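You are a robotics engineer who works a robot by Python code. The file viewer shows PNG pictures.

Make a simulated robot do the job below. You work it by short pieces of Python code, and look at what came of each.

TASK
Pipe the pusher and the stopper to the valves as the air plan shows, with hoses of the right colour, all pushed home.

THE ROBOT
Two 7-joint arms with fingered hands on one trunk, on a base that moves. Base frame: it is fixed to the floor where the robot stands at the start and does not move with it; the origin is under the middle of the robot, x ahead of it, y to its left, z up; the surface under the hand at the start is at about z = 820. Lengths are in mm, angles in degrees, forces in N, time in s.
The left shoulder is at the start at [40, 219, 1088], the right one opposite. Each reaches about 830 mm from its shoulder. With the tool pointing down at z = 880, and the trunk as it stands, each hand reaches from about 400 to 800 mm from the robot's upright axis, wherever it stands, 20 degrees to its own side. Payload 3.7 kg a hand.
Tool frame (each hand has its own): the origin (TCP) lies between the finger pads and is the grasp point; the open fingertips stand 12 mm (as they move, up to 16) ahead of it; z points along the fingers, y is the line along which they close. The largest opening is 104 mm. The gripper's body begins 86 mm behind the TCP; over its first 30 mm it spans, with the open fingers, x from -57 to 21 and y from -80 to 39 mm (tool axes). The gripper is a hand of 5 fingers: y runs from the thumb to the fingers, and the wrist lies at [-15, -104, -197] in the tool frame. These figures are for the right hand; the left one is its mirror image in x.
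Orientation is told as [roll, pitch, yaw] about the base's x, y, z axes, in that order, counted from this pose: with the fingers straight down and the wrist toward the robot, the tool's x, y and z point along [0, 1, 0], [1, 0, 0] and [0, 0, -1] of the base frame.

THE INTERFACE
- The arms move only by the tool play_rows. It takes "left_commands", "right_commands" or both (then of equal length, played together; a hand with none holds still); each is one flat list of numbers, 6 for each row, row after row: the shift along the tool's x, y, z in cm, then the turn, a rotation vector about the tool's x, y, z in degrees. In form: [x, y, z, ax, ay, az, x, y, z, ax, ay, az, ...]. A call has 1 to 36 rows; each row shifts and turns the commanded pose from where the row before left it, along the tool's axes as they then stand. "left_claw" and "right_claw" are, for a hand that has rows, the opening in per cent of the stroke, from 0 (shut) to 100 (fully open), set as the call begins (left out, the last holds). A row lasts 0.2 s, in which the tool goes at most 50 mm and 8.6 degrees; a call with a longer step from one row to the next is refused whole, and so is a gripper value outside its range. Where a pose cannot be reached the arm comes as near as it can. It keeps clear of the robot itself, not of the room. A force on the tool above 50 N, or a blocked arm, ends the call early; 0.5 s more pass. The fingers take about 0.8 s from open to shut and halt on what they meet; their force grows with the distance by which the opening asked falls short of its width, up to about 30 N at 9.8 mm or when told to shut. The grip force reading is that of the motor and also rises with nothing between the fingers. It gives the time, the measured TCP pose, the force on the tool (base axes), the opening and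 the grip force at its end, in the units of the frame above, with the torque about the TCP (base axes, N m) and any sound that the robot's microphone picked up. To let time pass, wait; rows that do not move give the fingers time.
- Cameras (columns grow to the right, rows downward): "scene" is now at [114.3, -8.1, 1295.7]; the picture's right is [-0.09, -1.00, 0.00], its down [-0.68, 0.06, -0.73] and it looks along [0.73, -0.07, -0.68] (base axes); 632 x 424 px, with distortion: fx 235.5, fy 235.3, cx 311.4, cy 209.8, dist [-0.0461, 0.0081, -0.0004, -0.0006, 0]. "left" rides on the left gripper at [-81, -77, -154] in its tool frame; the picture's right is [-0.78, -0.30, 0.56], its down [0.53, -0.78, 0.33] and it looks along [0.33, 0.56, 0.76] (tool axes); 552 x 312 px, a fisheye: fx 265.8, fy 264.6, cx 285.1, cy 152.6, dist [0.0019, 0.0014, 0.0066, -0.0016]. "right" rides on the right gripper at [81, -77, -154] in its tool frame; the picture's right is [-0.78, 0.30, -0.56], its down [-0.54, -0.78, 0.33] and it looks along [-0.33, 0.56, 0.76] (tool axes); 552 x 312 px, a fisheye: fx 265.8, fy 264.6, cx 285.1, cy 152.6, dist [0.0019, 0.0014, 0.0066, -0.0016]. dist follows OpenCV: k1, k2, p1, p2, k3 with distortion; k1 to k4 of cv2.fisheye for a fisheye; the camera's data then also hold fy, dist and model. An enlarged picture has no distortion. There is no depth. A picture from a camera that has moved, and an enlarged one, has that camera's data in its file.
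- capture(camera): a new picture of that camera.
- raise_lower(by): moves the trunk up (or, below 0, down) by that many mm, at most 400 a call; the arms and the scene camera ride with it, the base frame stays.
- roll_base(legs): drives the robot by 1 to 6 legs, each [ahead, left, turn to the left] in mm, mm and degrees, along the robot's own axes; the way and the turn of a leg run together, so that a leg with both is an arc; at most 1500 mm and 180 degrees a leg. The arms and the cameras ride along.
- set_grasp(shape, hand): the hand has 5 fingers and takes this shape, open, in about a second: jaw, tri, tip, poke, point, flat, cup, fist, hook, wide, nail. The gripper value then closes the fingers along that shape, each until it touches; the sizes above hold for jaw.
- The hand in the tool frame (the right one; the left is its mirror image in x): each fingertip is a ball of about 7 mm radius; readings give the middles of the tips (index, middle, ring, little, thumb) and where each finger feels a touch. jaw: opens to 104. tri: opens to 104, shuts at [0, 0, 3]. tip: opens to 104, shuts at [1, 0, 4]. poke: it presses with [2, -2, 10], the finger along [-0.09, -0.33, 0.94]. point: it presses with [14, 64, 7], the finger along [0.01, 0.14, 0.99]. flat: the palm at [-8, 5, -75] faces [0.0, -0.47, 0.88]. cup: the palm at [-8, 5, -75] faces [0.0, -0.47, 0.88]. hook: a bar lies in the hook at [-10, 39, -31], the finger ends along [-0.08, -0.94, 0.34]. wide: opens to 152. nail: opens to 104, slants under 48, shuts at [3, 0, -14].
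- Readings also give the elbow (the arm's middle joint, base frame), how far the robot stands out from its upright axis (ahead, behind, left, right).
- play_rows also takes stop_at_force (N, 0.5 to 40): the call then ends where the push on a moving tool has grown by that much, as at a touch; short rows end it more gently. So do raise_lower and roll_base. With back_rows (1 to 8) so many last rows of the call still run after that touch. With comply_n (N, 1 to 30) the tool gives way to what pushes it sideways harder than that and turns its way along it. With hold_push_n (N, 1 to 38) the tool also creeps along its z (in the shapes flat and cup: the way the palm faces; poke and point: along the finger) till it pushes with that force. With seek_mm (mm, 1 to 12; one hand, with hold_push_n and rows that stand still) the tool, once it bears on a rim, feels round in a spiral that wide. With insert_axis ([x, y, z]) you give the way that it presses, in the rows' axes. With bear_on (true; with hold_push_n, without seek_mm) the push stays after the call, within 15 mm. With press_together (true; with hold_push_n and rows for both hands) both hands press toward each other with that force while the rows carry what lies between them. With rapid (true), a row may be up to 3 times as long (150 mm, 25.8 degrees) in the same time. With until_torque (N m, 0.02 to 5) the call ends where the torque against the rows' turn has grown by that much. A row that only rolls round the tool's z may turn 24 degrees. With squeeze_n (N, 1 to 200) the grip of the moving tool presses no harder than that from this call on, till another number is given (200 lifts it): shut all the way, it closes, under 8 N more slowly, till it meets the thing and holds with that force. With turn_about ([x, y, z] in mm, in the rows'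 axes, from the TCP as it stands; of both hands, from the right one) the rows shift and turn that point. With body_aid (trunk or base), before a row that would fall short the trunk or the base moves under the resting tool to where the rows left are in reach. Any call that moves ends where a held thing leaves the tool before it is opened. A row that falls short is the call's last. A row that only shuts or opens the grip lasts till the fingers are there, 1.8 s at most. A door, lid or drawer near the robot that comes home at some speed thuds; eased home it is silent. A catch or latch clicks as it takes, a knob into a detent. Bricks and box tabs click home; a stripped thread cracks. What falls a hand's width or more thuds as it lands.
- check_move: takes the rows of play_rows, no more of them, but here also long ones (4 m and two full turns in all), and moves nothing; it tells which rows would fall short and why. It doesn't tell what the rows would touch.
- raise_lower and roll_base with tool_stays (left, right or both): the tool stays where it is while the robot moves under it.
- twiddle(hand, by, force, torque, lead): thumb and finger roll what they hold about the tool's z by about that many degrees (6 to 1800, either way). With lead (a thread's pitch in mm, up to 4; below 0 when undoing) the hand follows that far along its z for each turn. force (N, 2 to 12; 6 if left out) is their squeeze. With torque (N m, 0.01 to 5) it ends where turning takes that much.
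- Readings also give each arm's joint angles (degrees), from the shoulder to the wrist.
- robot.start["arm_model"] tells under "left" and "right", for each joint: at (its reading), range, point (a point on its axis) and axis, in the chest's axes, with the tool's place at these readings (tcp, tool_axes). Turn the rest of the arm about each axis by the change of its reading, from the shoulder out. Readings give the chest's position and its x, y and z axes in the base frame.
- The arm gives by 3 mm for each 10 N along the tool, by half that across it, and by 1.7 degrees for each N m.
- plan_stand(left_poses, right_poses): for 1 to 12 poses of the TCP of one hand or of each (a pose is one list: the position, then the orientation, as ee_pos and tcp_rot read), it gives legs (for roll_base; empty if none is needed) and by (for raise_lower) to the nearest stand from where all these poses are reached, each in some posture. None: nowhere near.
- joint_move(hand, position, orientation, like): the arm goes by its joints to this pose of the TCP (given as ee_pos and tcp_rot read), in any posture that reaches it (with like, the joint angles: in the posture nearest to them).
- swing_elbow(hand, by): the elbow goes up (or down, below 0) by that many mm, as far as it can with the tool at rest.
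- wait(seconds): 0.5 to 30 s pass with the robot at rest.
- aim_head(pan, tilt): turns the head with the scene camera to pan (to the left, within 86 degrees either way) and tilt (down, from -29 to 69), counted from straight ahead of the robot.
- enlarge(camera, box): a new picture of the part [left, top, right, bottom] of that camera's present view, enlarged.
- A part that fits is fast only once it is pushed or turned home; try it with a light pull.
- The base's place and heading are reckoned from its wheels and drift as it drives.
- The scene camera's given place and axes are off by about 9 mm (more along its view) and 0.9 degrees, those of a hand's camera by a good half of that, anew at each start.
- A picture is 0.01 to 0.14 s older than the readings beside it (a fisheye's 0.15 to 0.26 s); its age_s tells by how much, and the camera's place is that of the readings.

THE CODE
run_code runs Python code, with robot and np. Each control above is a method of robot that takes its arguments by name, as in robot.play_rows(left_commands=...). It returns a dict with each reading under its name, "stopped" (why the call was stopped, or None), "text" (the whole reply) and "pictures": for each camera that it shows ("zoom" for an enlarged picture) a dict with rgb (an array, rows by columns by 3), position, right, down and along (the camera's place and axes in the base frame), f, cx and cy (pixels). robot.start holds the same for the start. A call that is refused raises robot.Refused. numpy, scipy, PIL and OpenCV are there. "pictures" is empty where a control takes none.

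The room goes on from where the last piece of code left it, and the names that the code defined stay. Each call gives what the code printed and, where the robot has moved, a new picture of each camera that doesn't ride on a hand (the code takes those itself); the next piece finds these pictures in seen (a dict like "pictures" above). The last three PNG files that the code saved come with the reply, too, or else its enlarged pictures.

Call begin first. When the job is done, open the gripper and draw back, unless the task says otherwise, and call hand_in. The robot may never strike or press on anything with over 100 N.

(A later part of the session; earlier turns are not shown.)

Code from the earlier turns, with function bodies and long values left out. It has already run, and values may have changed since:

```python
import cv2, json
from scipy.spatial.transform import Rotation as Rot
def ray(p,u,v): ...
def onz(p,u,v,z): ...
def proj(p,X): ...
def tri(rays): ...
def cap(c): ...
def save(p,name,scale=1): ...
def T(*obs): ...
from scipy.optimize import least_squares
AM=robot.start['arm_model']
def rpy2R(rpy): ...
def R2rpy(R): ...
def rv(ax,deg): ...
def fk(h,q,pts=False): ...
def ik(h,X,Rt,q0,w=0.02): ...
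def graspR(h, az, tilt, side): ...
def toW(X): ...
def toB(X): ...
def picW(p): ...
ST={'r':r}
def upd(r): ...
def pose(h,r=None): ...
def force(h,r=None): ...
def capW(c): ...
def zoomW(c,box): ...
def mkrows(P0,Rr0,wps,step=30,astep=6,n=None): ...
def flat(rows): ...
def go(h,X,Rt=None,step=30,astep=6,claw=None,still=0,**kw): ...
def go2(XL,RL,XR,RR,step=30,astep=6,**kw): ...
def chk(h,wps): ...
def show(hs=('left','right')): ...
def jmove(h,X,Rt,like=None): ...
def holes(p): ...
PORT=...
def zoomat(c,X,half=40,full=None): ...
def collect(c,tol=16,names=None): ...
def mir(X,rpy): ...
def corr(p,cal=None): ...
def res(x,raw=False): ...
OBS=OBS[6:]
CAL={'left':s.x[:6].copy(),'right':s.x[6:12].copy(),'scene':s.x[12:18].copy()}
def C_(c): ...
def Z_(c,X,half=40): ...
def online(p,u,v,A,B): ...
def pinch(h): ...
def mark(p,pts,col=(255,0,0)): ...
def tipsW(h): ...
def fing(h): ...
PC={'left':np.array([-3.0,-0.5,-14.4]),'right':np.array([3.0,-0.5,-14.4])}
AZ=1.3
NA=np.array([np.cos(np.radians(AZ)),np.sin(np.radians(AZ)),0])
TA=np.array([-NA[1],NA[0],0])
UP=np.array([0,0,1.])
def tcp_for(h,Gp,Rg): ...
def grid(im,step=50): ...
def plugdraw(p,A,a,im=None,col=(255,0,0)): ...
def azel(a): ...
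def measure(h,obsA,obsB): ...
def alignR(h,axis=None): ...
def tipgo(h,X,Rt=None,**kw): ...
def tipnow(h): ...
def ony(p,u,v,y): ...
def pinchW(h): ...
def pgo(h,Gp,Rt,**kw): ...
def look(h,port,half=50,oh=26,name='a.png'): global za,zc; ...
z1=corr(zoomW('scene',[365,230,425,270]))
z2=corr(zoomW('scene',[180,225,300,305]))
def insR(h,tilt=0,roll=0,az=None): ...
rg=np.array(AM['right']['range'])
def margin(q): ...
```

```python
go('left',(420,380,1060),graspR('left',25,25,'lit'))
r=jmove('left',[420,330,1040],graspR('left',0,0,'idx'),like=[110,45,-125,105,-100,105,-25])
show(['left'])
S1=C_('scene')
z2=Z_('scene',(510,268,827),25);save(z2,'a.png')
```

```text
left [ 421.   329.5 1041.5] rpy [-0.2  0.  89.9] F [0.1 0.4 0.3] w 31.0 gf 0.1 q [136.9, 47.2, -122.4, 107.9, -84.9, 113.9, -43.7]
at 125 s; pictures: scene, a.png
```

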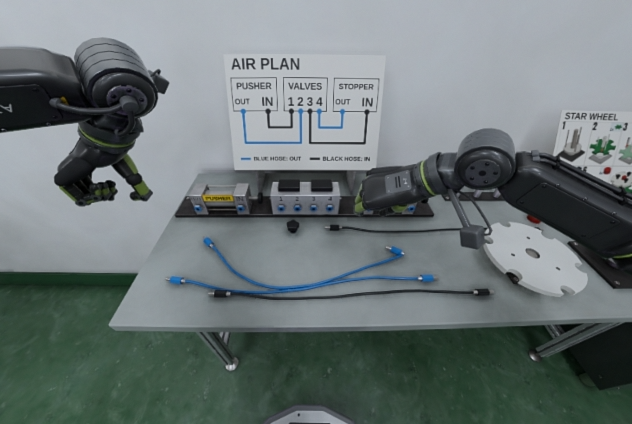

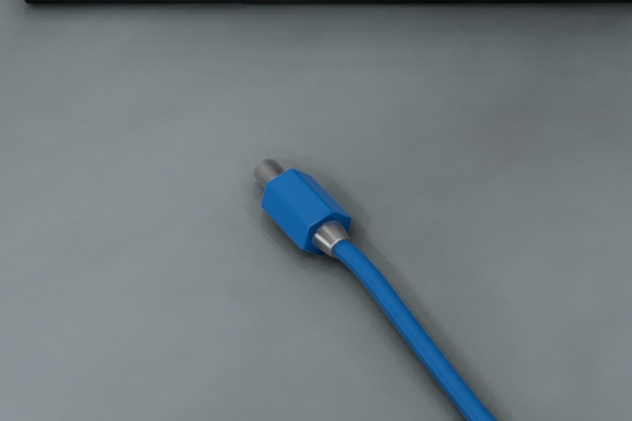

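```python
ZP=827.0
def lying(z,tipuv,rearuv):
    A=onz(z,*tipuv,ZP);B=onz(z,*rearuv,ZP);a=(A-B)/np.linalg.norm(A-B)
    print('tip',A,'rear',B,'len',round(np.linalg.norm(A-B),1),'az',azel(a)[0])
    M=(A+B)/2
    return M+a*24.1,a
def hover(h,A,a,hgt=30,s_=28,claw=28,tilt=0,side='idx',**kw):
    Rg=graspR(h,azel(a)[0],tilt,side);G=A-a*s_
    X=G+UP*hgt-Rg@PC[h]
    c=chk(h,[(X,Rg),(G-Rg@PC[h],Rg)])
    if not c.startswith('every'): print(c);return None
    go(h,X,Rg,claw=claw,still=2,**kw);upd(robot.wait(seconds=0.5));show([h])
    return Z_(h,G,50)
A,a=lying(z2,(265,167),(340,247))
za=hover('left',A,a,hgt=35)
save(plugdraw(za,A,a),'a.png');save(za,'b.png')
```

```text
tip [528.4 291.1 827. ] rear [496.6 257.1 827. ] len 46.6 az 46.9
left [505.9 269.1 845.9] rpy [ -0.1  -0.3 136.7] F [ 0.1  0.1 -0.3] w 30.0 gf 0.0 q [103.5, 22.6, -127.2, 66.2, -69.6, 104.0, -8.5]
at 129 s; pictures: scene, a.png, b.png
```

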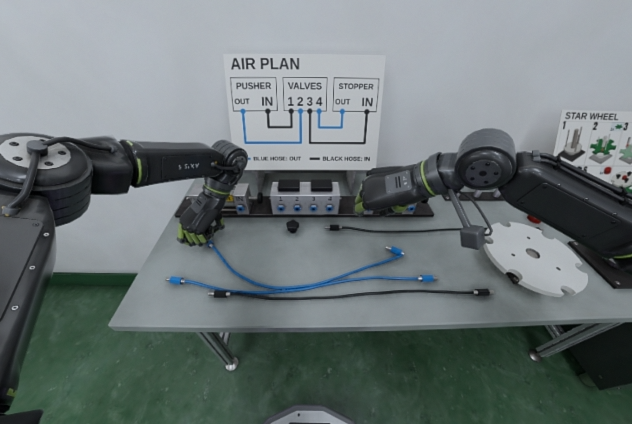

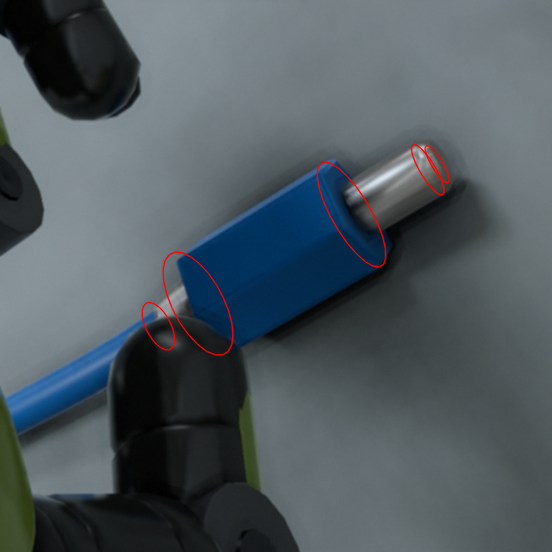

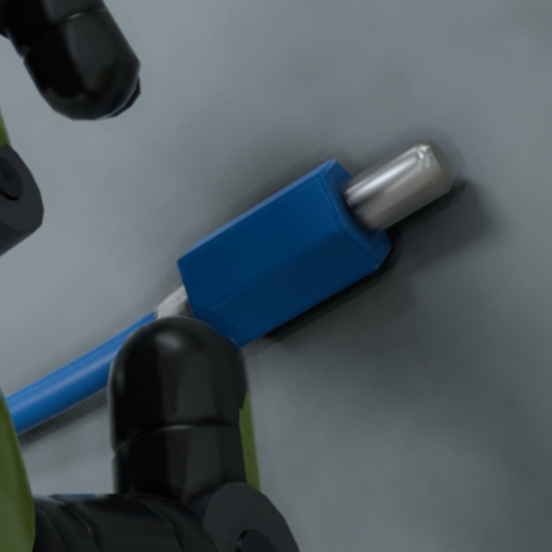

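```python
def pick(h,A,a,s_=28,tilt=0,side='idx',sq=5):
    Rg=graspR(h,azel(a)[0],tilt,side);G=A-a*s_;Xg=G-Rg@PC[h]
    go(h,Xg+UP*9,Rg,step=8,still=2)
    r=go(h,Xg-UP*4,Rg,step=1.5,stop_at_force=2)
    print('touch: pinch',pinchW(h),'want',G);fing(h)
    if pinchW(h)[2]>830.5: print('too high');return False
    upd(robot.play_rows(**{h+'_commands':[0]*6*3},hold_push_n=3));print(pinchW(h),force(h));fing(h)
    upd(robot.play_rows(**{h+'_commands':[0]*6*8,h+'_claw':0},squeeze_n=sq,hold_push_n=3))
    print('shut',pinchW(h),ST['r'][h+'_gripper_width'],ST['r'][h+'_gripper_force']);fing(h)
    P,R_=pose(h);go(h,P+UP*10,None,step=5,still=2)
    print('lift',pinchW(h),ST['r'][h+'_gripper_width'],ST['r'][h+'_gripper_force']);fing(h)
    return True
A=A+a*0.7
pick('left',A,a)
za=Z_('left',pinchW('left')+a*5,50);save(mark(za,tipsW('left')),'a.png')
```

```text
STOPPED: stopped in row 8 (left hand): the force on the tool changed by as much as was asked; the commanded pose now lies on the row's line, as far along as the tool got
touch: pinch [509.3 272.4 829. ] want [510.3 271.7 827. ]
tips [-2.1, 22.9, -14.3] [-1.6, -22.8, -15.9] touch [[-5.9, 18.5, -5.3], None, None, None, None]
[509.6 272.4 827. ] [-0.1  0.5  2.3]
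tips [-2.1, 22.9, -14.3] [-1.6, -22.8, -15.9] touch [[-6.3, 17.9, -6.6], None, None, None, None]
shut [511.  272.4 825.7] 13.0 5.0
tips [-2.7, 12.9, -13.7] [-2.7, -14.6, -14.1] touch [[-3.6, 11.2, -12.8], None, None, None, [-3.2, -8.7, -14.6]]
lift [510.7 272.  834.9] 12.5 5.3
tips [-2.7, 12.9, -13.7] [-2.7, -14.6, -14.1] touch [[-2.7, 8.3, -15.1], None, None, None, [-3.1, -8.5, -13.7]]
at 137 s; pictures: scene, a.png
```

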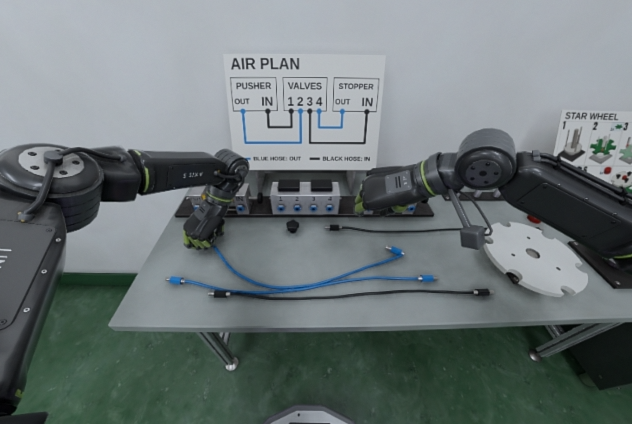

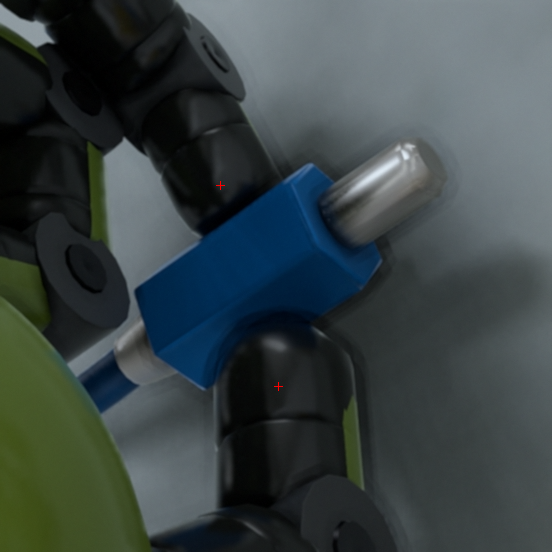

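```python
upd(robot.play_rows(left_commands=[0]*6*6,left_claw=0,squeeze_n=15));show(['left']);fing('left')
def own(h,half=50):
    # enlarged view of the pinch, same crop each time
    full=C_(h);P,R_=pose(h);X=P+R_@(PC[h]+np.array([(1 if h=='right' else -1)*10,0,0]))
    u,v=proj(full,X)[0];u=round(u/4)*4;v=round(v/4)*4
    if h not in OWNBOX: OWNBOX[h]=[u-half,v-half,u+half,v+half]
    return corr(zoomW(h,OWNBOX[h]))
OWNBOX={}
i1=own('left')
R2=insR('left',0,0)
Gc=pinchW('left');pgo('left',Gc+UP*15,pose('left')[1],step=8)
pgo('left',PORT['pO']-NA*50,R2,step=10,astep=4,still=2)
go('right',(505,-10,925),graspR('right',10,35,'lit'),still=2)
upd(robot.wait(seconds=0.5));show();fing('left')
za=own('left');zc=Z_('right',PORT['pO']-NA*35,28)
save(np.hstack([i1['rgb'],za['rgb']]),'a.png');save(zc,'b.png')
```

```text
left [508.2 270.5 821. ] rpy [  0.1   0.3 136.8] F [-0.1 -0.1 -0.3] w 10.2 gf 15.0 q [100.6, 22.1, -127.1, 64.6, -70.8, 102.0, -8.7]
tips [-3.3, 10.9, -14.2] [-1.9, -14.7, -14.5] touch [[-2.9, 7.6, -15.2], None, None, None, [-2.4, -8.9, -13.5]]
left [546.3 322.5 850.1] rpy [ 0.  -0.3 91.5] F [ 0.3  0.3 -0.2] w 9.6 gf 15.1 q [108.0, 31.0, -129.2, 79.7, -95.3, 90.8, -44.0]
right [506.1  -9.8 924. ] rpy [-35.2   0.1 100. ] F [ 0.2 -0.  -0. ] w 30.6 gf 0.0 q [78.6, 36.8, -75.0, 108.2, 77.0, -51.7, -40.9]
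tips [-4.0, 10.9, -13.3] [-2.6, -13.0, -15.9] touch [[-3.6, 7.2, -14.5], None, None, None, [-3.9, -9.1, -14.1]]
at 146 s; pictures: scene, a.png, b.png
```

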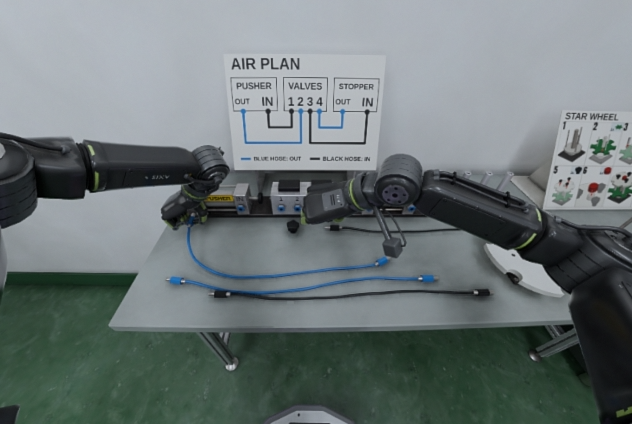

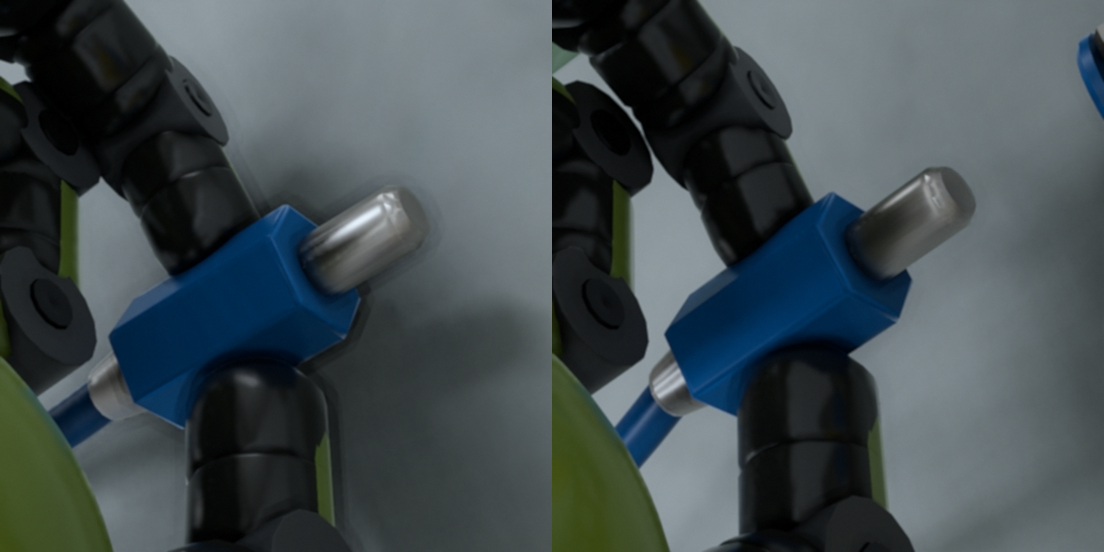

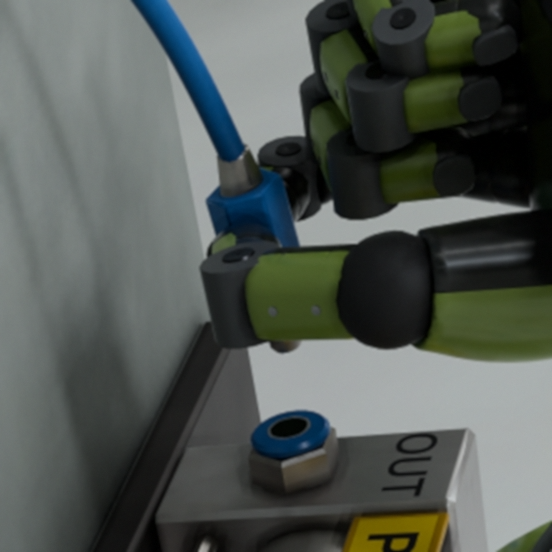

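```python
A,a=measure('left',[(za,403,190),(zc,286,346)],[(za,116,392),(zc,233,155)])
print(holes(zc),proj(zc,PORT['pO']))
save(np.hstack([plugdraw(za,A,a),plugdraw(zc,A,a)]),'a.png')
```

```text
tip [577.9 321.8 866.5] [0. 0.] rear [531.1 320.4 862. ] [0. 0.] len 47.0 az,el (1.7, 5.5) in hand [-31.5  -1.4 -16.4] [-100.    0.  -10.]
[(np.float64(288.521676300578), np.float64(427.2543352601156), 44.06492614746094)] [[284.2 427.7]]
at 146 s; pictures: a.png
```

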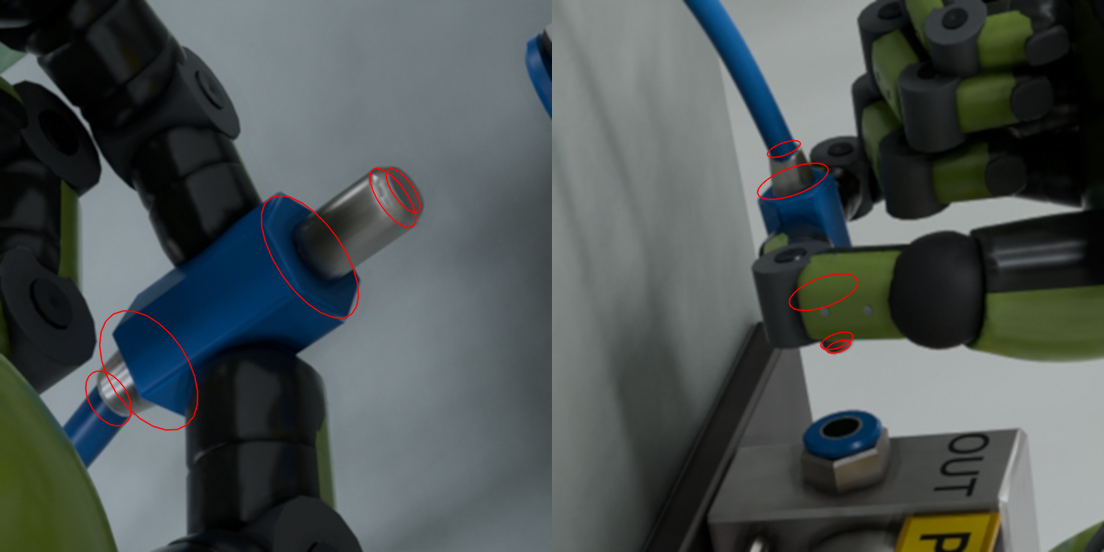

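```python
def plugdraw(p,A,a,im=None,col=(255,0,0)):
    im=np.ascontiguousarray(p['rgb']).copy() if im is None else im
    a=a/np.linalg.norm(a);u=np.cross(a,UP);u/=np.linalg.norm(u);w=np.cross(u,a)
    th=np.linspace(0,2*np.pi,25)
    for s_,rad in [(0,2.8),(1.5,3.9),(13,8),(39,8),(47,3.7)]:
        pts=A-a*s_+rad*(np.outer(np.cos(th),u)+np.outer(np.sin(th),w))
        cv2.polylines(im,[np.round(proj(p,pts)*8).astype(np.int32)],True,col,1,cv2.LINE_AA,3)
    return im
PORT['pO']=np.array([598.6,322.2,863.5])
Rt=insR('left',-3,0,AZ-0.3)
tipgo('left',PORT['pO']-NA*6,Rt,step=4,astep=1,still=3)
upd(robot.wait(seconds=0.5));show(['left']);print(tipnow('left')[0]-PORT['pO'],azel(tipnow('left')[1]));fing('left')
def look(h,port,half=50,oh=26,name='a.png',back=14):
    global za,zc
    o='right' if h=='left' else 'left'
    za=Z_(h,PORT[port]-NA*back,half);zc=Z_(o,PORT[port]-NA*18,oh)
    ims=[z for z in (za,zc) if z is not None]
    save(np.hstack([z['rgb'] for z in ims]),name)
    return ims
def over(ims,h,port,name='b.png'):
    save(np.hstack([plugdraw(z,*tipnow(h),im=mark(z,[PORT[port]],(0,255,0))) for z in ims]),name)
ims=look('left','pO');over(ims,'left','pO');print(holes(za),holes(zc))
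```

```text
left [562.2 321.4 848.2] rpy [ 2.9 -0.2 90.7] F [ 0.2 -0.1 -0.1] w 9.5 gf 15.2 q [105.9, 28.0, -128.6, 72.2, -93.7, 91.4, -50.2]
[-4.  -1.9 -0.5] (1.0, 2.6)
tips [-3.0, 11.3, -14.8] [-3.3, -13.2, -16.1] touch [[-2.8, 7.3, -14.9], None, None, None, [-3.0, -7.9, -15.4]]
[] []
at 150 s; pictures: scene, a.png, b.png
```

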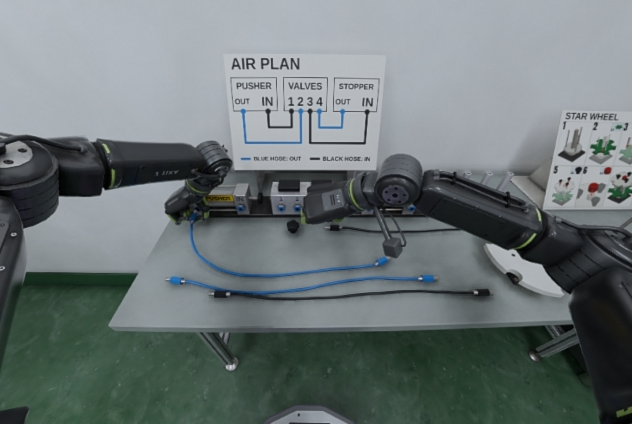

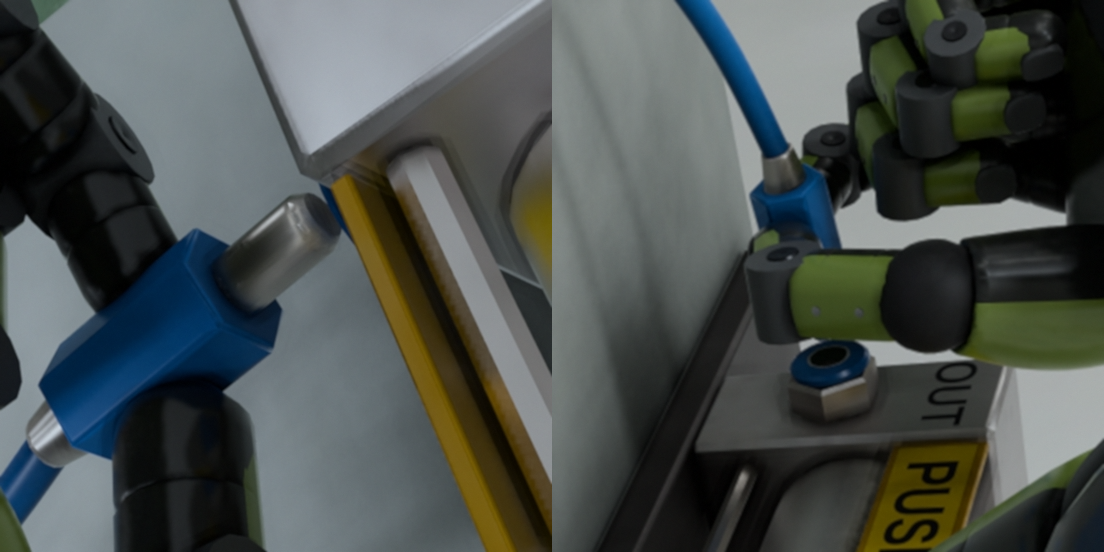

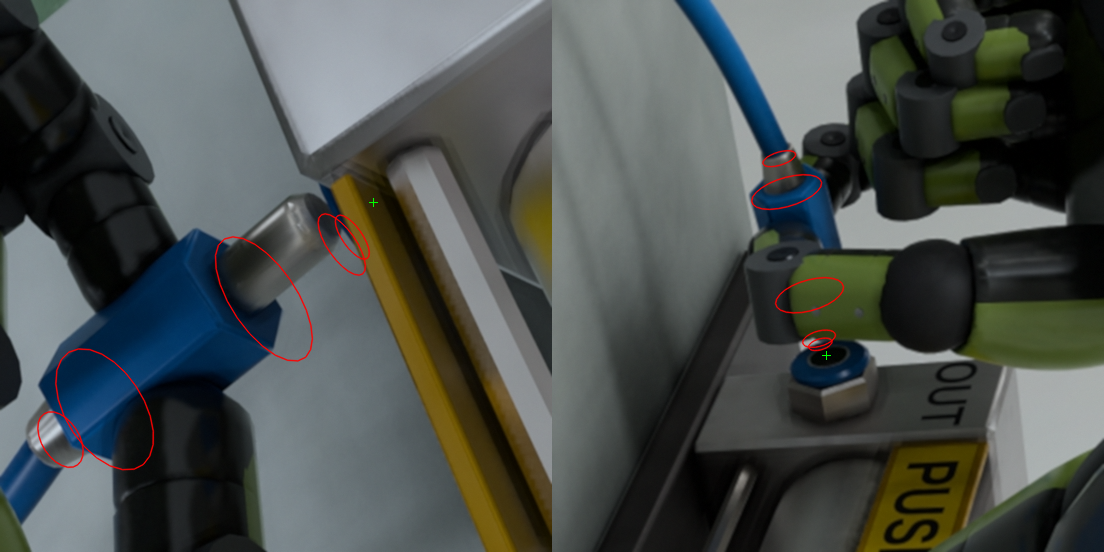

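```python
np.set_printoptions(precision=2)
r=robot.enlarge(camera='left',box=OWNBOX['left']);print(r.keys())
def camtool(h,p,r=None):
    P,R_=pose(h,r);return R_.T@(p['position']-P),R_.T@p['along']*100
print(camtool('left',picW(r['pictures']['zoom'])))
for i in range(3):
    r=upd(robot.wait(seconds=0.5));print(pose('left')[0],R2rpy(pose('left')[1]),camtool('left',capW('left')),r['chest position'])
print([ (o[1],np.round(o[2]['pose'][1].T@(o[2]['position']-o[2]['pose'][0]),1)) for o in OBS[::8] if o[1]!='scene'])
z=own('left');save(plugdraw(z,*tipnow('left')),'a.png')
np.set_printoptions(precision=1)
```

```text
dict_keys(['stopped', 'text', '5.23 times; it has an f, cx and cy of its own', 'pictures'])
(array([ -79.67,  -75.13, -153.79]), array([33.23, 55.67, 76.13]))
[562.21 321.36 848.2 ] [ 2.9 -0.2 90.7] (array([ -79.67,  -75.13, -153.79]), array([33.23, 55.67, 76.13])) [165.2, 349.9, 1091.2]
[562.21 321.36 848.2 ] [ 2.9 -0.2 90.7] (array([ -79.67,  -75.13, -153.79]), array([33.22, 55.67, 76.13])) [165.2, 349.9, 1091.2]
[562.21 321.36 848.2 ] [ 2.9 -0.2 90.7] (array([ -79.67,  -75.13, -153.79]), array([33.23, 55.67, 76.13])) [165.2, 349.9, 1091.2]
[('right', array([  80.9,  -78.4, -152.2])), ('left', array([ -79.5,  -77.6, -153.1])), ('left', array([ -80.3,  -77.1, -153.3])), ('right', array([  80.9,  -77.6, -151.6])), ('right', array([  79.9,  -76.8, -151.8])), ('right', array([  80.8,  -77.6, -152.9])), ('right', array([  81.3,  -76.7, -152.2])), ('left', array([ -81.2,  -77.7, -154.3]))]
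at 158 s; pictures: scene, a.png
```

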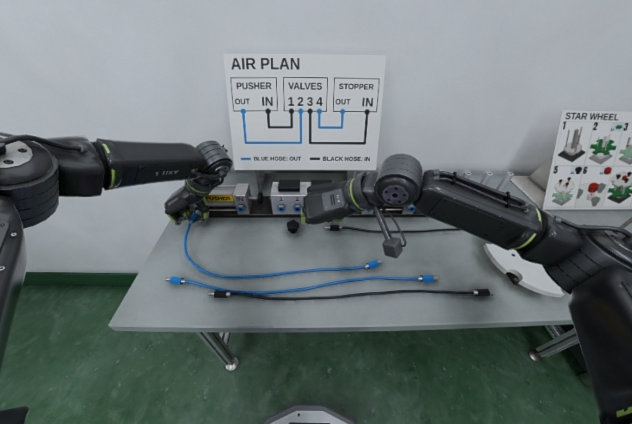

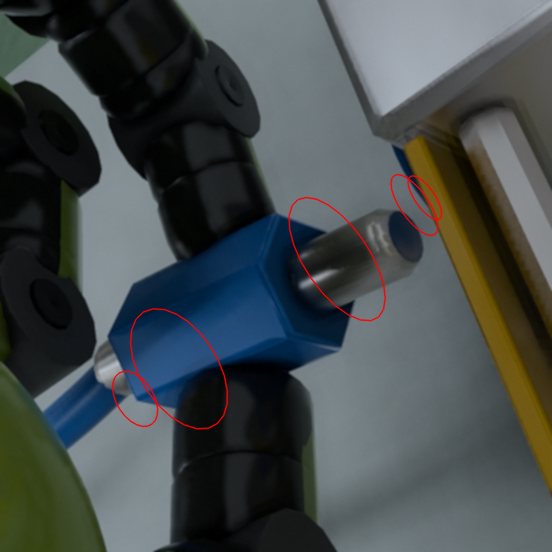

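```python
CAMOFF={'left':np.array([-81,-77,-154.]),'right':np.array([81,-77,-154.])}
def rel(h,d,step=3,still=0,Rt=None,**kw):
    P,R_=pose(h);return go(h,P+np.array(d,float),Rt,step=step,still=still,**kw)
rel('left',-NA*6)
Ro=insR('right',0,75,0)
print(chk('right',[((470,-10,960),graspR('right',0,35,'lit')),((480,40,910),Ro)]))
for q0 in (ST['r']['right_joint angles'],[90,40,-90,80,-90,70,-50]):
    print(ik('right',np.array([480,40,910.])-[0,0,1090],Ro,np.array(q0,float)))
```

```text
every row is in reach
right fingertips at the last pose, as now bent (base frame): [[631.0, 237.0, 887.0], [609.0, 200.0, 925.0], [591.0, 198.0, 931.0], [578.0, 196.0, 934.0], [634.0, 248.0, 933.0]]
(array([ 103. ,   29.9, -113.4,   96. ,  -53.9,   40.8,  -42.9]), np.float64(0.16455888130738705))
(array([ 79.4,  32.5, -80.9,  96. , -79.5,  61. , -31.8]), np.float64(0.001063671941537056))
at 159 s; pictures: scene
```

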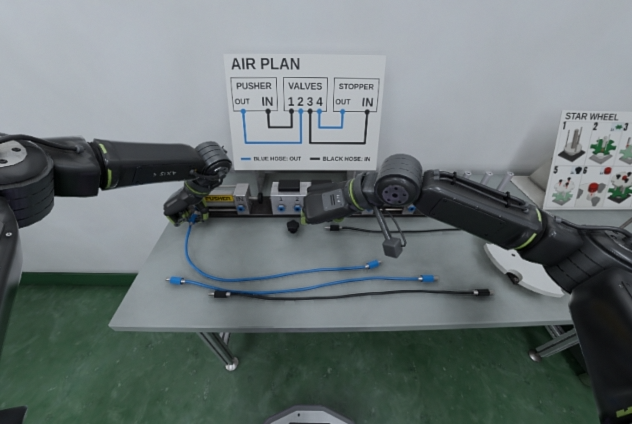

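```python
go('right',(420,-220,1030),graspR('right',0,30,'lit'),step=40)
jmove('right',[430,-170,1010],insR('right',0,70,0),like=[100,45,-95,105,-75,65,-30]);show(['right'])
go('right',(485,30,910),Ro,step=40,still=2)
upd(robot.wait(seconds=0.5));show();fing('left')
ims=look('left','pO',back=22);save(C_('right'),'c.png',1.5)
```

```text
right [ 430.1 -170.4 1009.6] rpy [ -0.7  70.2 -90.5] F [-0.2  0.   0. ] w 30.6 gf 0.0 q [102.1, 64.9, -87.5, 106.2, -56.8, 79.0, -47.8]
left [553.8 323.  848.3] rpy [ 3.3 -0.3 90.8] F [-0.3 -0.3 -0.5] w 9.1 gf 15.7 q [107.3, 29.1, -127.7, 74.1, -93.6, 93.3, -50.4]
right [486.3  29.3 910.3] rpy [ -0.1  74.8 -90.2] F [ 0.  -0.2  0.4] w 30.6 gf 0.0 q [90.7, 34.5, -93.6, 96.5, -69.2, 54.1, -35.2]
tips [-4.9, 9.7, -13.6] [-4.1, -14.0, -14.7] touch [[-5.2, 5.4, -14.5], None, None, None, [-4.0, -9.2, -13.5]]
at 169 s; pictures: scene, a.png, c.png
```

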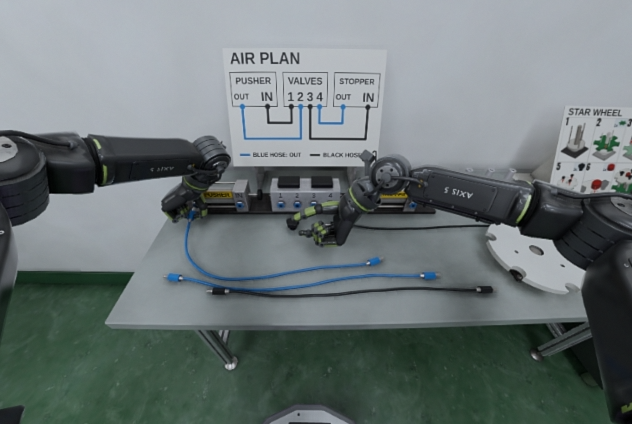

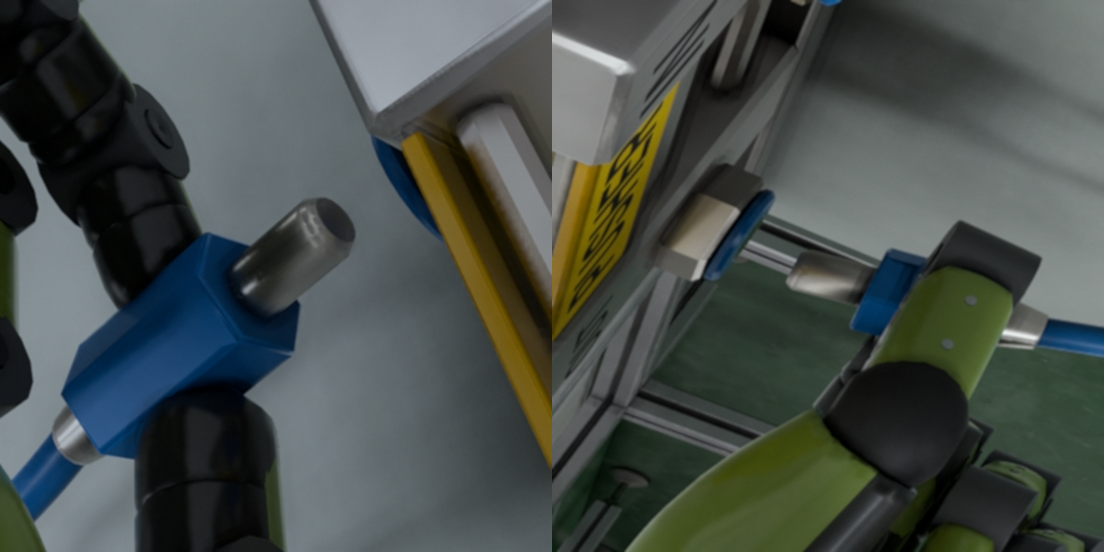

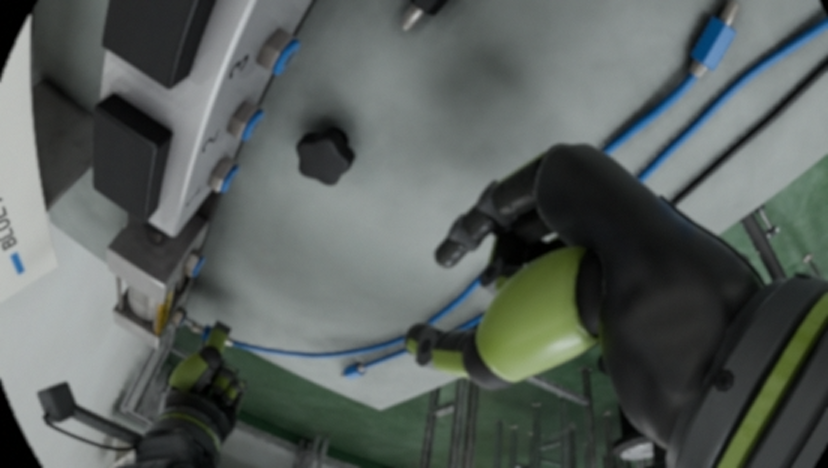

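```python
def cpose(h,p):
    # tool pose from the (uncorrected) camera pose of a picture
    q=p;C=np.stack([q['right'],q['down'],q['along']],1)
    C0=C@Rot.from_rotvec(np.radians(CAL[h][3:])).as_matrix().T
    pos=q['position']-C0@CAL[h][:3]
    Rt=C0@CAMROT[h].T
    return pos-Rt@CAMOFF[h],Rt
CAMROT={}
for h in('left','right'):
    Ms=[o[2]['pose'][1].T@np.stack([o[2]['right'],o[2]['down'],o[2]['along']],1) for o in OBS if o[1]==h]
    U,_,Vt=np.linalg.svd(np.mean(Ms,0));CAMROT[h]=U@Vt
    print(np.mean([o[2]['pose'][1].T@(o[2]['position']-o[2]['pose'][0]) for o in OBS if o[1]==h],0))
print(cpose('left',za)[0],R2rpy(cpose('left',za)[1]),pose('left')[0])
A,a=measure('left',[(za,334,220),(zc,241,270)],[(za,71,443),(zc,490,333)])
print(proj(zc,PORT['pO']),ony(zc,193,238,PORT['pO'][1]),A-PORT['pO'])
th=np.linspace(0,2*np.pi,25)
def ring(p,X,rad=9,im=None,col=(0,255,0)):
    im=np.ascontiguousarray(p['rgb']).copy() if im is None else im
    for rr in (rad,4.5):
        pts=X+rr*(np.outer(np.cos(th),TA)+np.outer(np.sin(th),UP))
        cv2.polylines(im,[np.round(proj(p,pts)*8).astype(np.int32)],True,col,1,cv2.LINE_AA,3)
    return im
save(np.hstack([ring(z,PORT['pO'],im=plugdraw(z,A,a)) for z in (za,zc)]),'a.png')
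```

```text
[ -80.9  -78.  -153.7]
[  81.   -77.1 -152.4]
[554.2 322.8 847.4] [ 3.4 -0.3 90.8] [553.8 323.  848.3]
tip [589.  318.4 871.2] [0.6 0.6] rear [541.9 317.3 863.6] [1.1 1.1] len 47.8 az,el (1.3, 9.2) in hand [-33.8  -5.  -25. ] [-98.   1. -22.]
[[212.1 220.6]] [599.5 322.2 868. ] [-9.6 -3.8  7.7]
at 169 s; pictures: a.png
```

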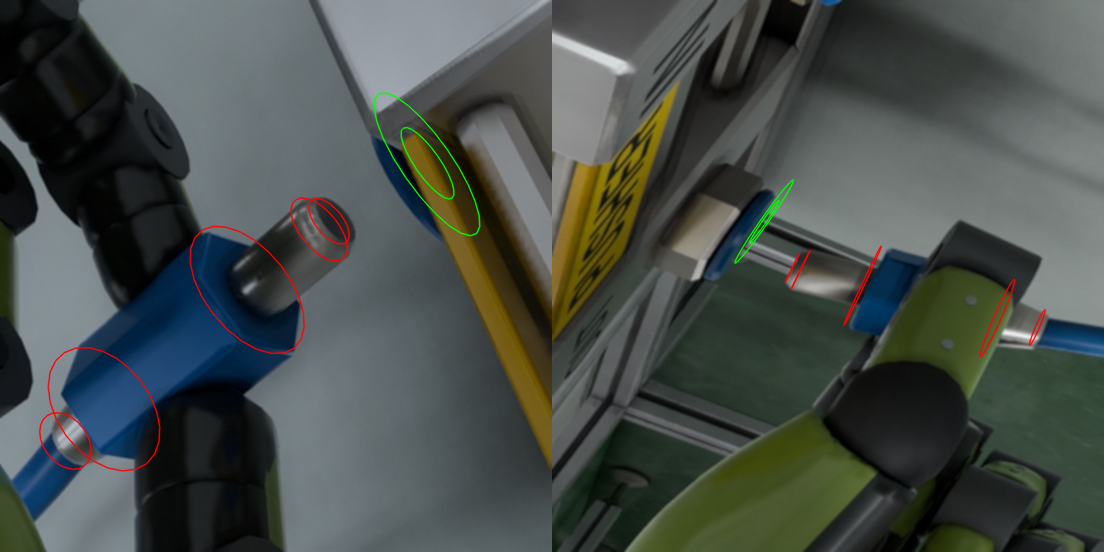

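```python
th2=np.linspace(0,2*np.pi,181)
def fitring(obs,X0,rad=9.3):
    def f(X):
        out=[]
        for z,pts,kind in obs:
            sc=((X-z['position'])@z['along'])/z['f']
            if kind=='c': out+=list((proj(z,X)[0]-pts)*sc*1.5)
            else:
                c=proj(z,X+NA*1.0+rad*(np.outer(np.cos(th2),TA)+np.outer(np.sin(th2),UP)))
                for p_ in pts: out.append(np.min(np.linalg.norm(c-p_,axis=1))*sc)
        return out
    s=least_squares(f,X0,diff_step=1e-4);return s.x,np.round(s.fun,1)
Pp,e=fitring([(za,[(373,142),(383,172),(400,199),(420,223),(440,238)],'e'),(zc,np.array((193,238)),'c')],PORT['pO']+[0,-3,4])
print(Pp,e,A-Pp)
r=ST['r'];print(r['robot x, y, heading'],r['chest position'],r['chest axes'])
S1=C_('scene')
for n in ('pI','v1','v4'):
    z=Z_('scene',PORT[n],20)
    for u,v,d in holes(z):
        o,dd=ray(z,u,v);e=PORT[n]-o;e=(o+dd*(e@dd))-PORT[n]
        if np.linalg.norm(e)<15: print(n,e)
save(np.hstack([ring(z,Pp,im=plugdraw(z,A,a)) for z in (za,zc)]),'a.png')
```

```text
[599.1 317.  870.1] [0.1 0.3 0.3 0.1 0.3 0.1 0.2] [-10.1   1.4   1.2]
[162.7, 348.2, -18.0] [165.9, 348.1, 1078.1] [[0.9507, -0.31, -0.0026], [0.31, 0.9507, -0.0004], [0.0026, -0.0005, 1.0]]
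pI [ 0.1 -0.3  0. ]
v1 [-0.1 -0.3 -0.2]
at 169 s; pictures: a.png
```

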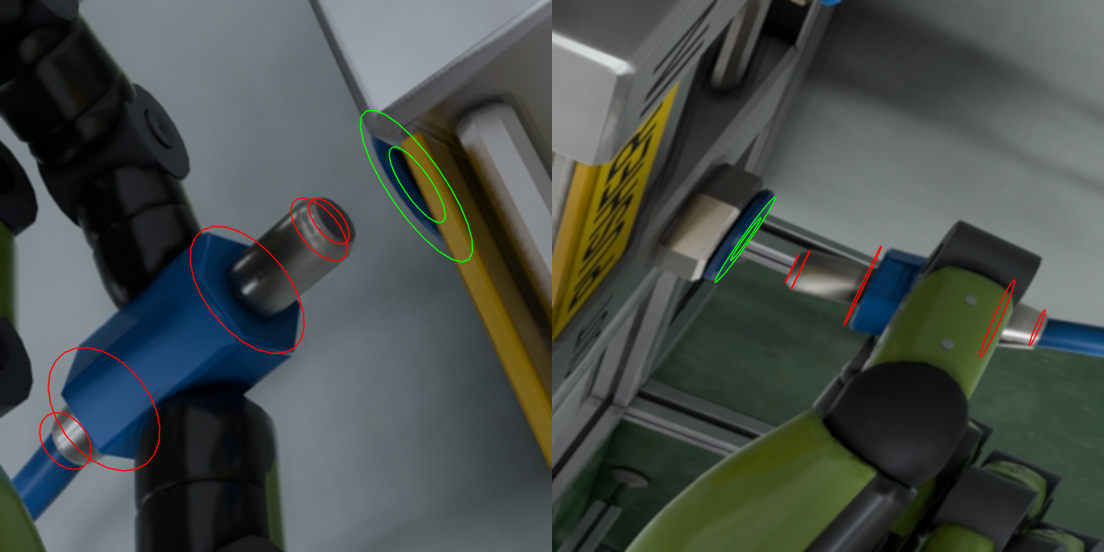

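```python
def reaim(z,X,uv):
    o,d=ray(z,*uv);t_=(X-o)/np.linalg.norm(X-o);w=np.cross(d,t_);Rr=Rot.from_rotvec(w).as_matrix()
    q=dict(z)
    for k in('right','down','along'): q[k]=Rr@z[k]
    print('reaim deg',np.degrees(np.linalg.norm(w)).round(2));return q
zc2=reaim(zc,PORT['pO'],(193,238))
A,a=measure('left',[(za,334,220),(zc2,241,270)],[(za,71,443),(zc2,490,333)])
print(A-PORT['pO'],pinchW('left'))
for rad in (8.5,9.3,10):
    print(fitring([(za,[(373,142),(383,172),(400,199),(420,223),(440,238)],'e'),(zc2,np.array((193,238)),'c')],PORT['pO'],rad))
```

```text
reaim deg 0.55
tip [587.5 320.8 866.3] [0.2 0.2] rear [539.8 318.9 859.4] [0. 0.] len 48.2 az,el (2.3, 8.3) in hand [-32.6  -2.6 -19.9] [-98.   3. -20.]
[-11.1  -1.4   2.8] [559.1 320.9 862.2]
(array([597.7, 316.9, 866. ]), array([0.9, 0.7, 0.4, 0.1, 0.5, 0.5, 0.9]))
(array([597.9, 316.9, 865.8]), array([0.7, 0.6, 0.3, 0.1, 0.6, 0.3, 0.6]))
(array([598. , 317.2, 865.7]), array([0.5, 0.6, 0.3, 0.1, 0.6, 0.2, 0.4]))
at 169 s; pictures: none, as the robot has not moved
```

```python
def cp(h): return cpose(h,C_(h))[0]
c0=cp('left')
rel('left',NA*6+[0,0.3,-2.2],step=3)
r=rel('left',NA*10+UP*0.5,step=1.0,stop_at_force=2.5)
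show(['left']);fing('left');print(cp('left')-c0)
ims=look('left','pO',back=16)
```

```text
STOPPED: stopped in row 11 (left hand): the force on the tool changed by as much as was asked; the commanded pose now lies on the row's line, as far along as the tool got
left [568.8 323.3 846. ] rpy [ 3.4 -0.2 90.6] F [-0.8 -1.2 -0.6] w 9.1 gf 15.5 q [105.8, 27.2, -127.4, 69.3, -93.5, 92.8, -52.9]
tips [-4.9, 9.7, -13.6] [-4.1, -14.0, -14.7] touch [[-5.9, 5.7, -13.9], None, None, None, [-4.3, -8.6, -15.4]]
[13.6 -0.3 -2.2]
at 173 s; pictures: scene, a.png
```

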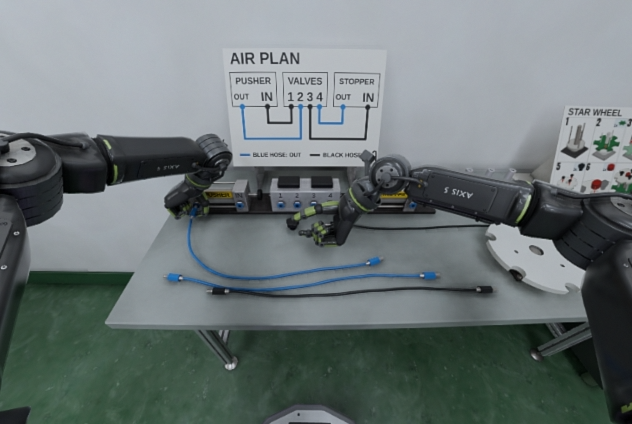

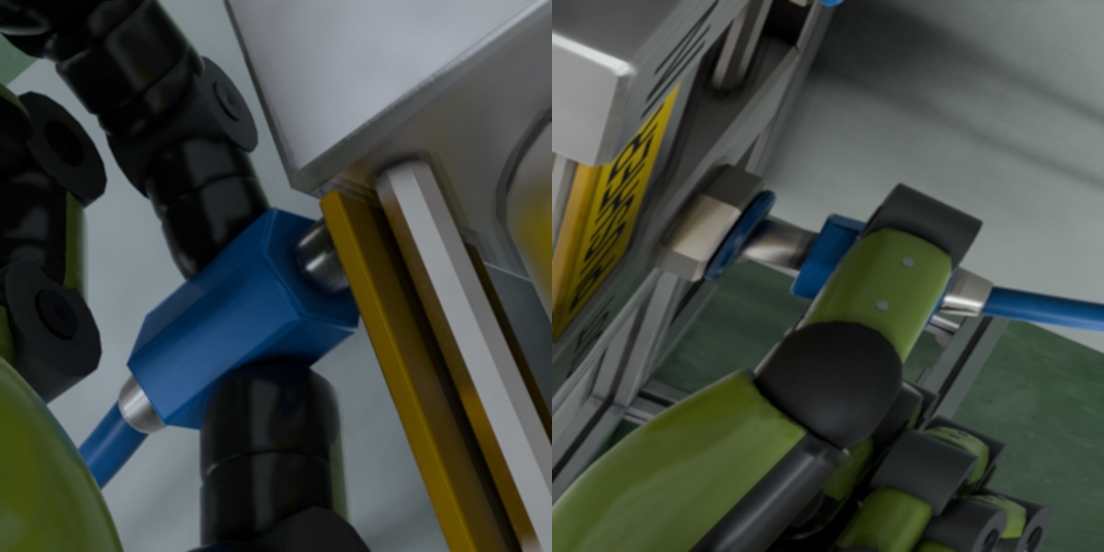

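```python
def push(h,d,f,step=0.8):
    r=rel(h,d,step=step,stop_at_force=f)
    r2=upd(robot.play_rows(**{h+'_commands':[0]*6*3}))
    snd=[l for l in (r['text']+'\n'+r2['text']).split('\n') if 'sound' in l.lower() or 'click' in l.lower() or 'heard' in l.lower()]
    print('moved',cp(h)-c0,'F',force(h),'w',ST['r'][h+'_gripper_width'],ST['r'][h+'_gripper_force'],snd);fing(h)
    return r
r=push('left',NA*3+[0,-0.8,2.2],6)
if not r['stopped']: r=push('left',NA*4+[0,0,1.2],6)
ims=look('left','pO',back=16)
```

```text
moved [13.8 -0.2 -0. ] F [-4.8 -0.  -1.1] w 9.1 14.8 []
tips [-4.9, 9.7, -13.6] [-4.1, -14.0, -14.7] touch [[-4.7, 5.7, -14.2], None, None, None, [-4.1, -9.3, -15.0]]
moved [18.9 -0.2  1.6] F [-7.  -0.5 -1.1] w 9.1 15.2 []
tips [-4.9, 9.7, -13.6] [-4.1, -14.0, -14.7] touch [[-4.8, 6.2, -14.7], None, None, None, [-4.7, -9.1, -15.9]]
at 177 s; pictures: scene, a.png
```

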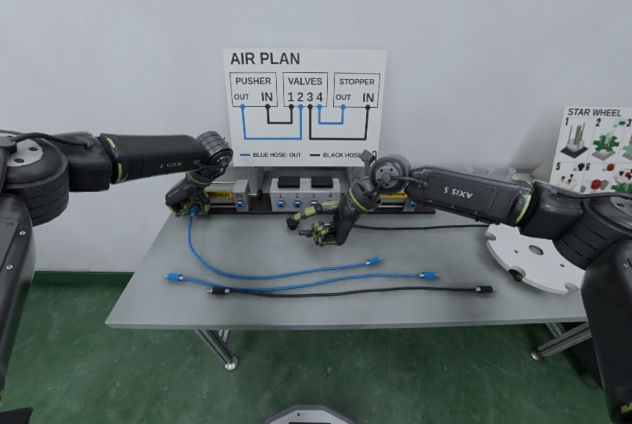

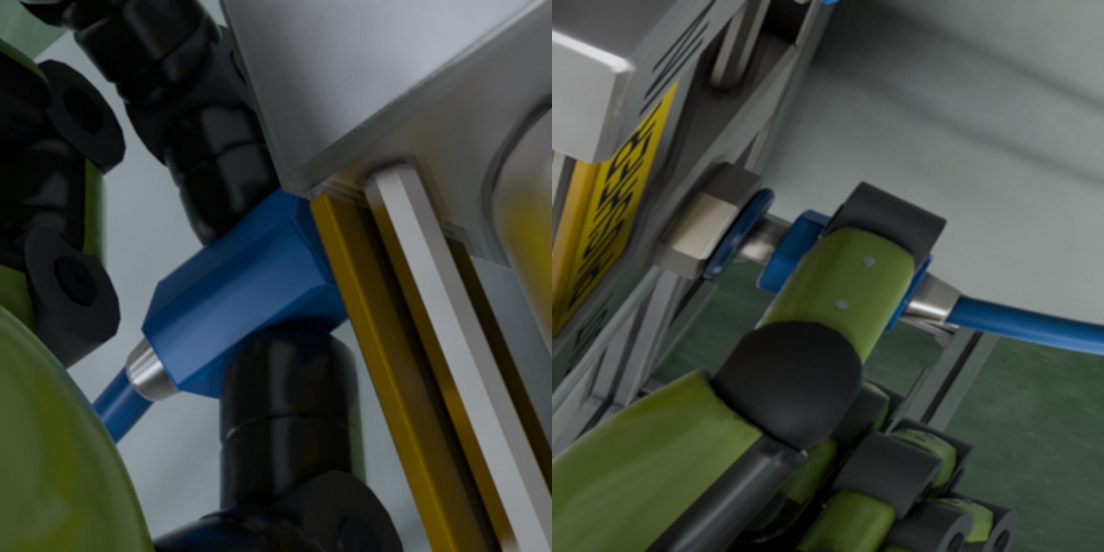

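```python
for i in range(4):
    r=push('left',NA*2.2+UP*0.15,8)
    if i==0: print(r['text'][-400:])
    if r['stopped'] or force('left')[0]<-15: break
ims=look('left','pO',back=16)
```

```text
moved [20.1  0.2  1.4] F [-10.4  -0.5  -0.6] w 9.1 15.0 []
tips [-4.9, 9.7, -13.6] [-4.1, -14.0, -14.7] touch [[-5.4, 6.3, -14.8], None, None, None, [-4.0, -9.5, -14.2]]
4.1, -35.4]
right_elbow: [341.8, -109.7, 1081.0]
left joints allow a turn about the tool's z of: [110.0, -40.0]
trunk travel left (down, up): [-316.0, 156.0]
robot x, y, heading: [162.7, 348.3, -18.0]
stands out: [626.0, 391.0, 423.0, 448.0]
chest position: [164.0, 349.5, 1077.7]
chest axes: [[0.9508, -0.3099, -0.0011], [0.3099, 0.9508, -0.0003], [0.0011, -0.0001, 1.0]]
head pan, tilt: [0.0, 42.0]
moved [20.3  0.3  1. ] F [-12.9   0.2  -0.5] w 9.2 15.3 []
tips [-4.9, 9.7, -13.6] [-4.1, -14.0, -14.7] touch [[-5.0, 6.0, -14.6], None, None, None, [-4.0, -8.9, -15.2]]
moved [23.1  0.5  1.4] F [-13.9   0.   -1.3] w 9.1 14.9 []
tips [-4.9, 9.7, -13.6] [-4.1, -14.0, -14.7] touch [[-5.0, 5.3, -13.3], None, None, None, [-4.0, -9.3, -15.0]]
moved [26.3 -0.8  2.2] F [-6.7 -1.3 -0.3] w 7.7 14.8 []
tips [-2.8, 10.7, -14.1] [-5.2, -11.5, -15.9] touch [[-3.3, 6.0, -12.8], None, None, None, [-4.5, -8.1, -15.6]]
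at 184 s; pictures: scene, a.png
```

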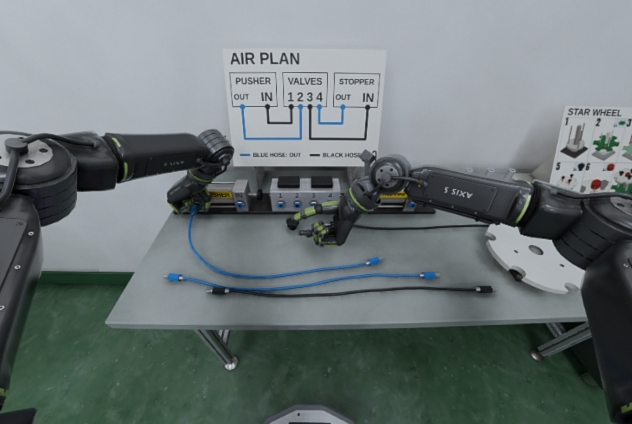

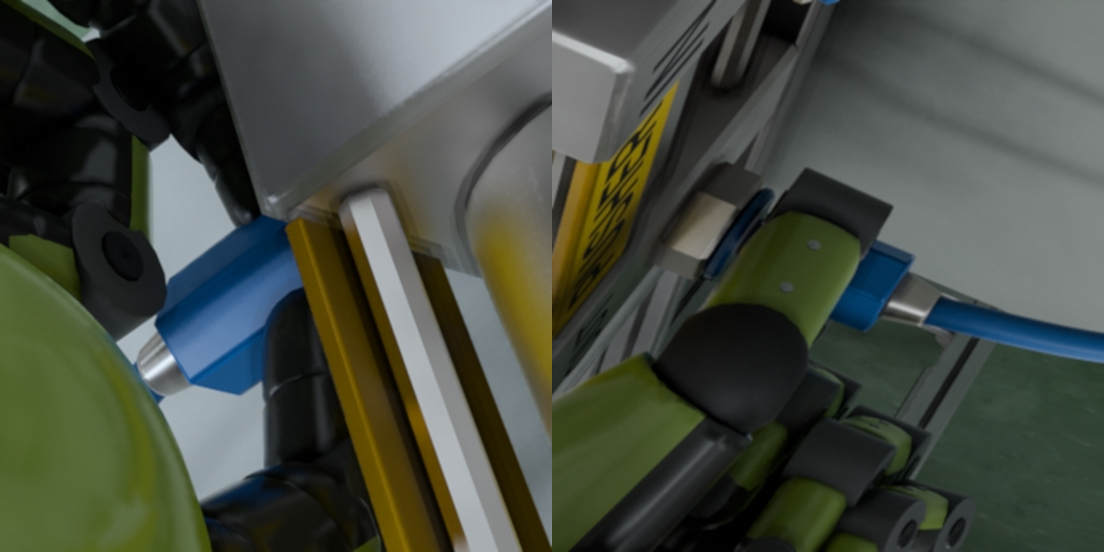

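```python
zc2=reaim(zc,PORT['pO'],(193,238));print('rear',ony(zc2,384,311,321.5))
rel('left',-NA*1.5,step=1.5)
upd(robot.play_rows(left_commands=[0]*6*4,left_claw=26));print(force('left'))
rel('left',-NA*24,step=6,still=2);show(['left']);print(pinchW('left'))
ims=look('left','pO',back=25)
```

```text
reaim deg 0.57
rear [560.3 321.5 862.5]
[-0.8 -0.3 -0.2]
left [557.9 321.8 850.7] rpy [ 3.3 -0.1 90.8] F [ 0.1 -0.4  0.3] w 27.8 gf 0.0 q [107.1, 28.7, -127.1, 72.9, -93.7, 93.7, -51.2]
[560.5 320.8 865.4]
at 188 s; pictures: scene, a.png
```

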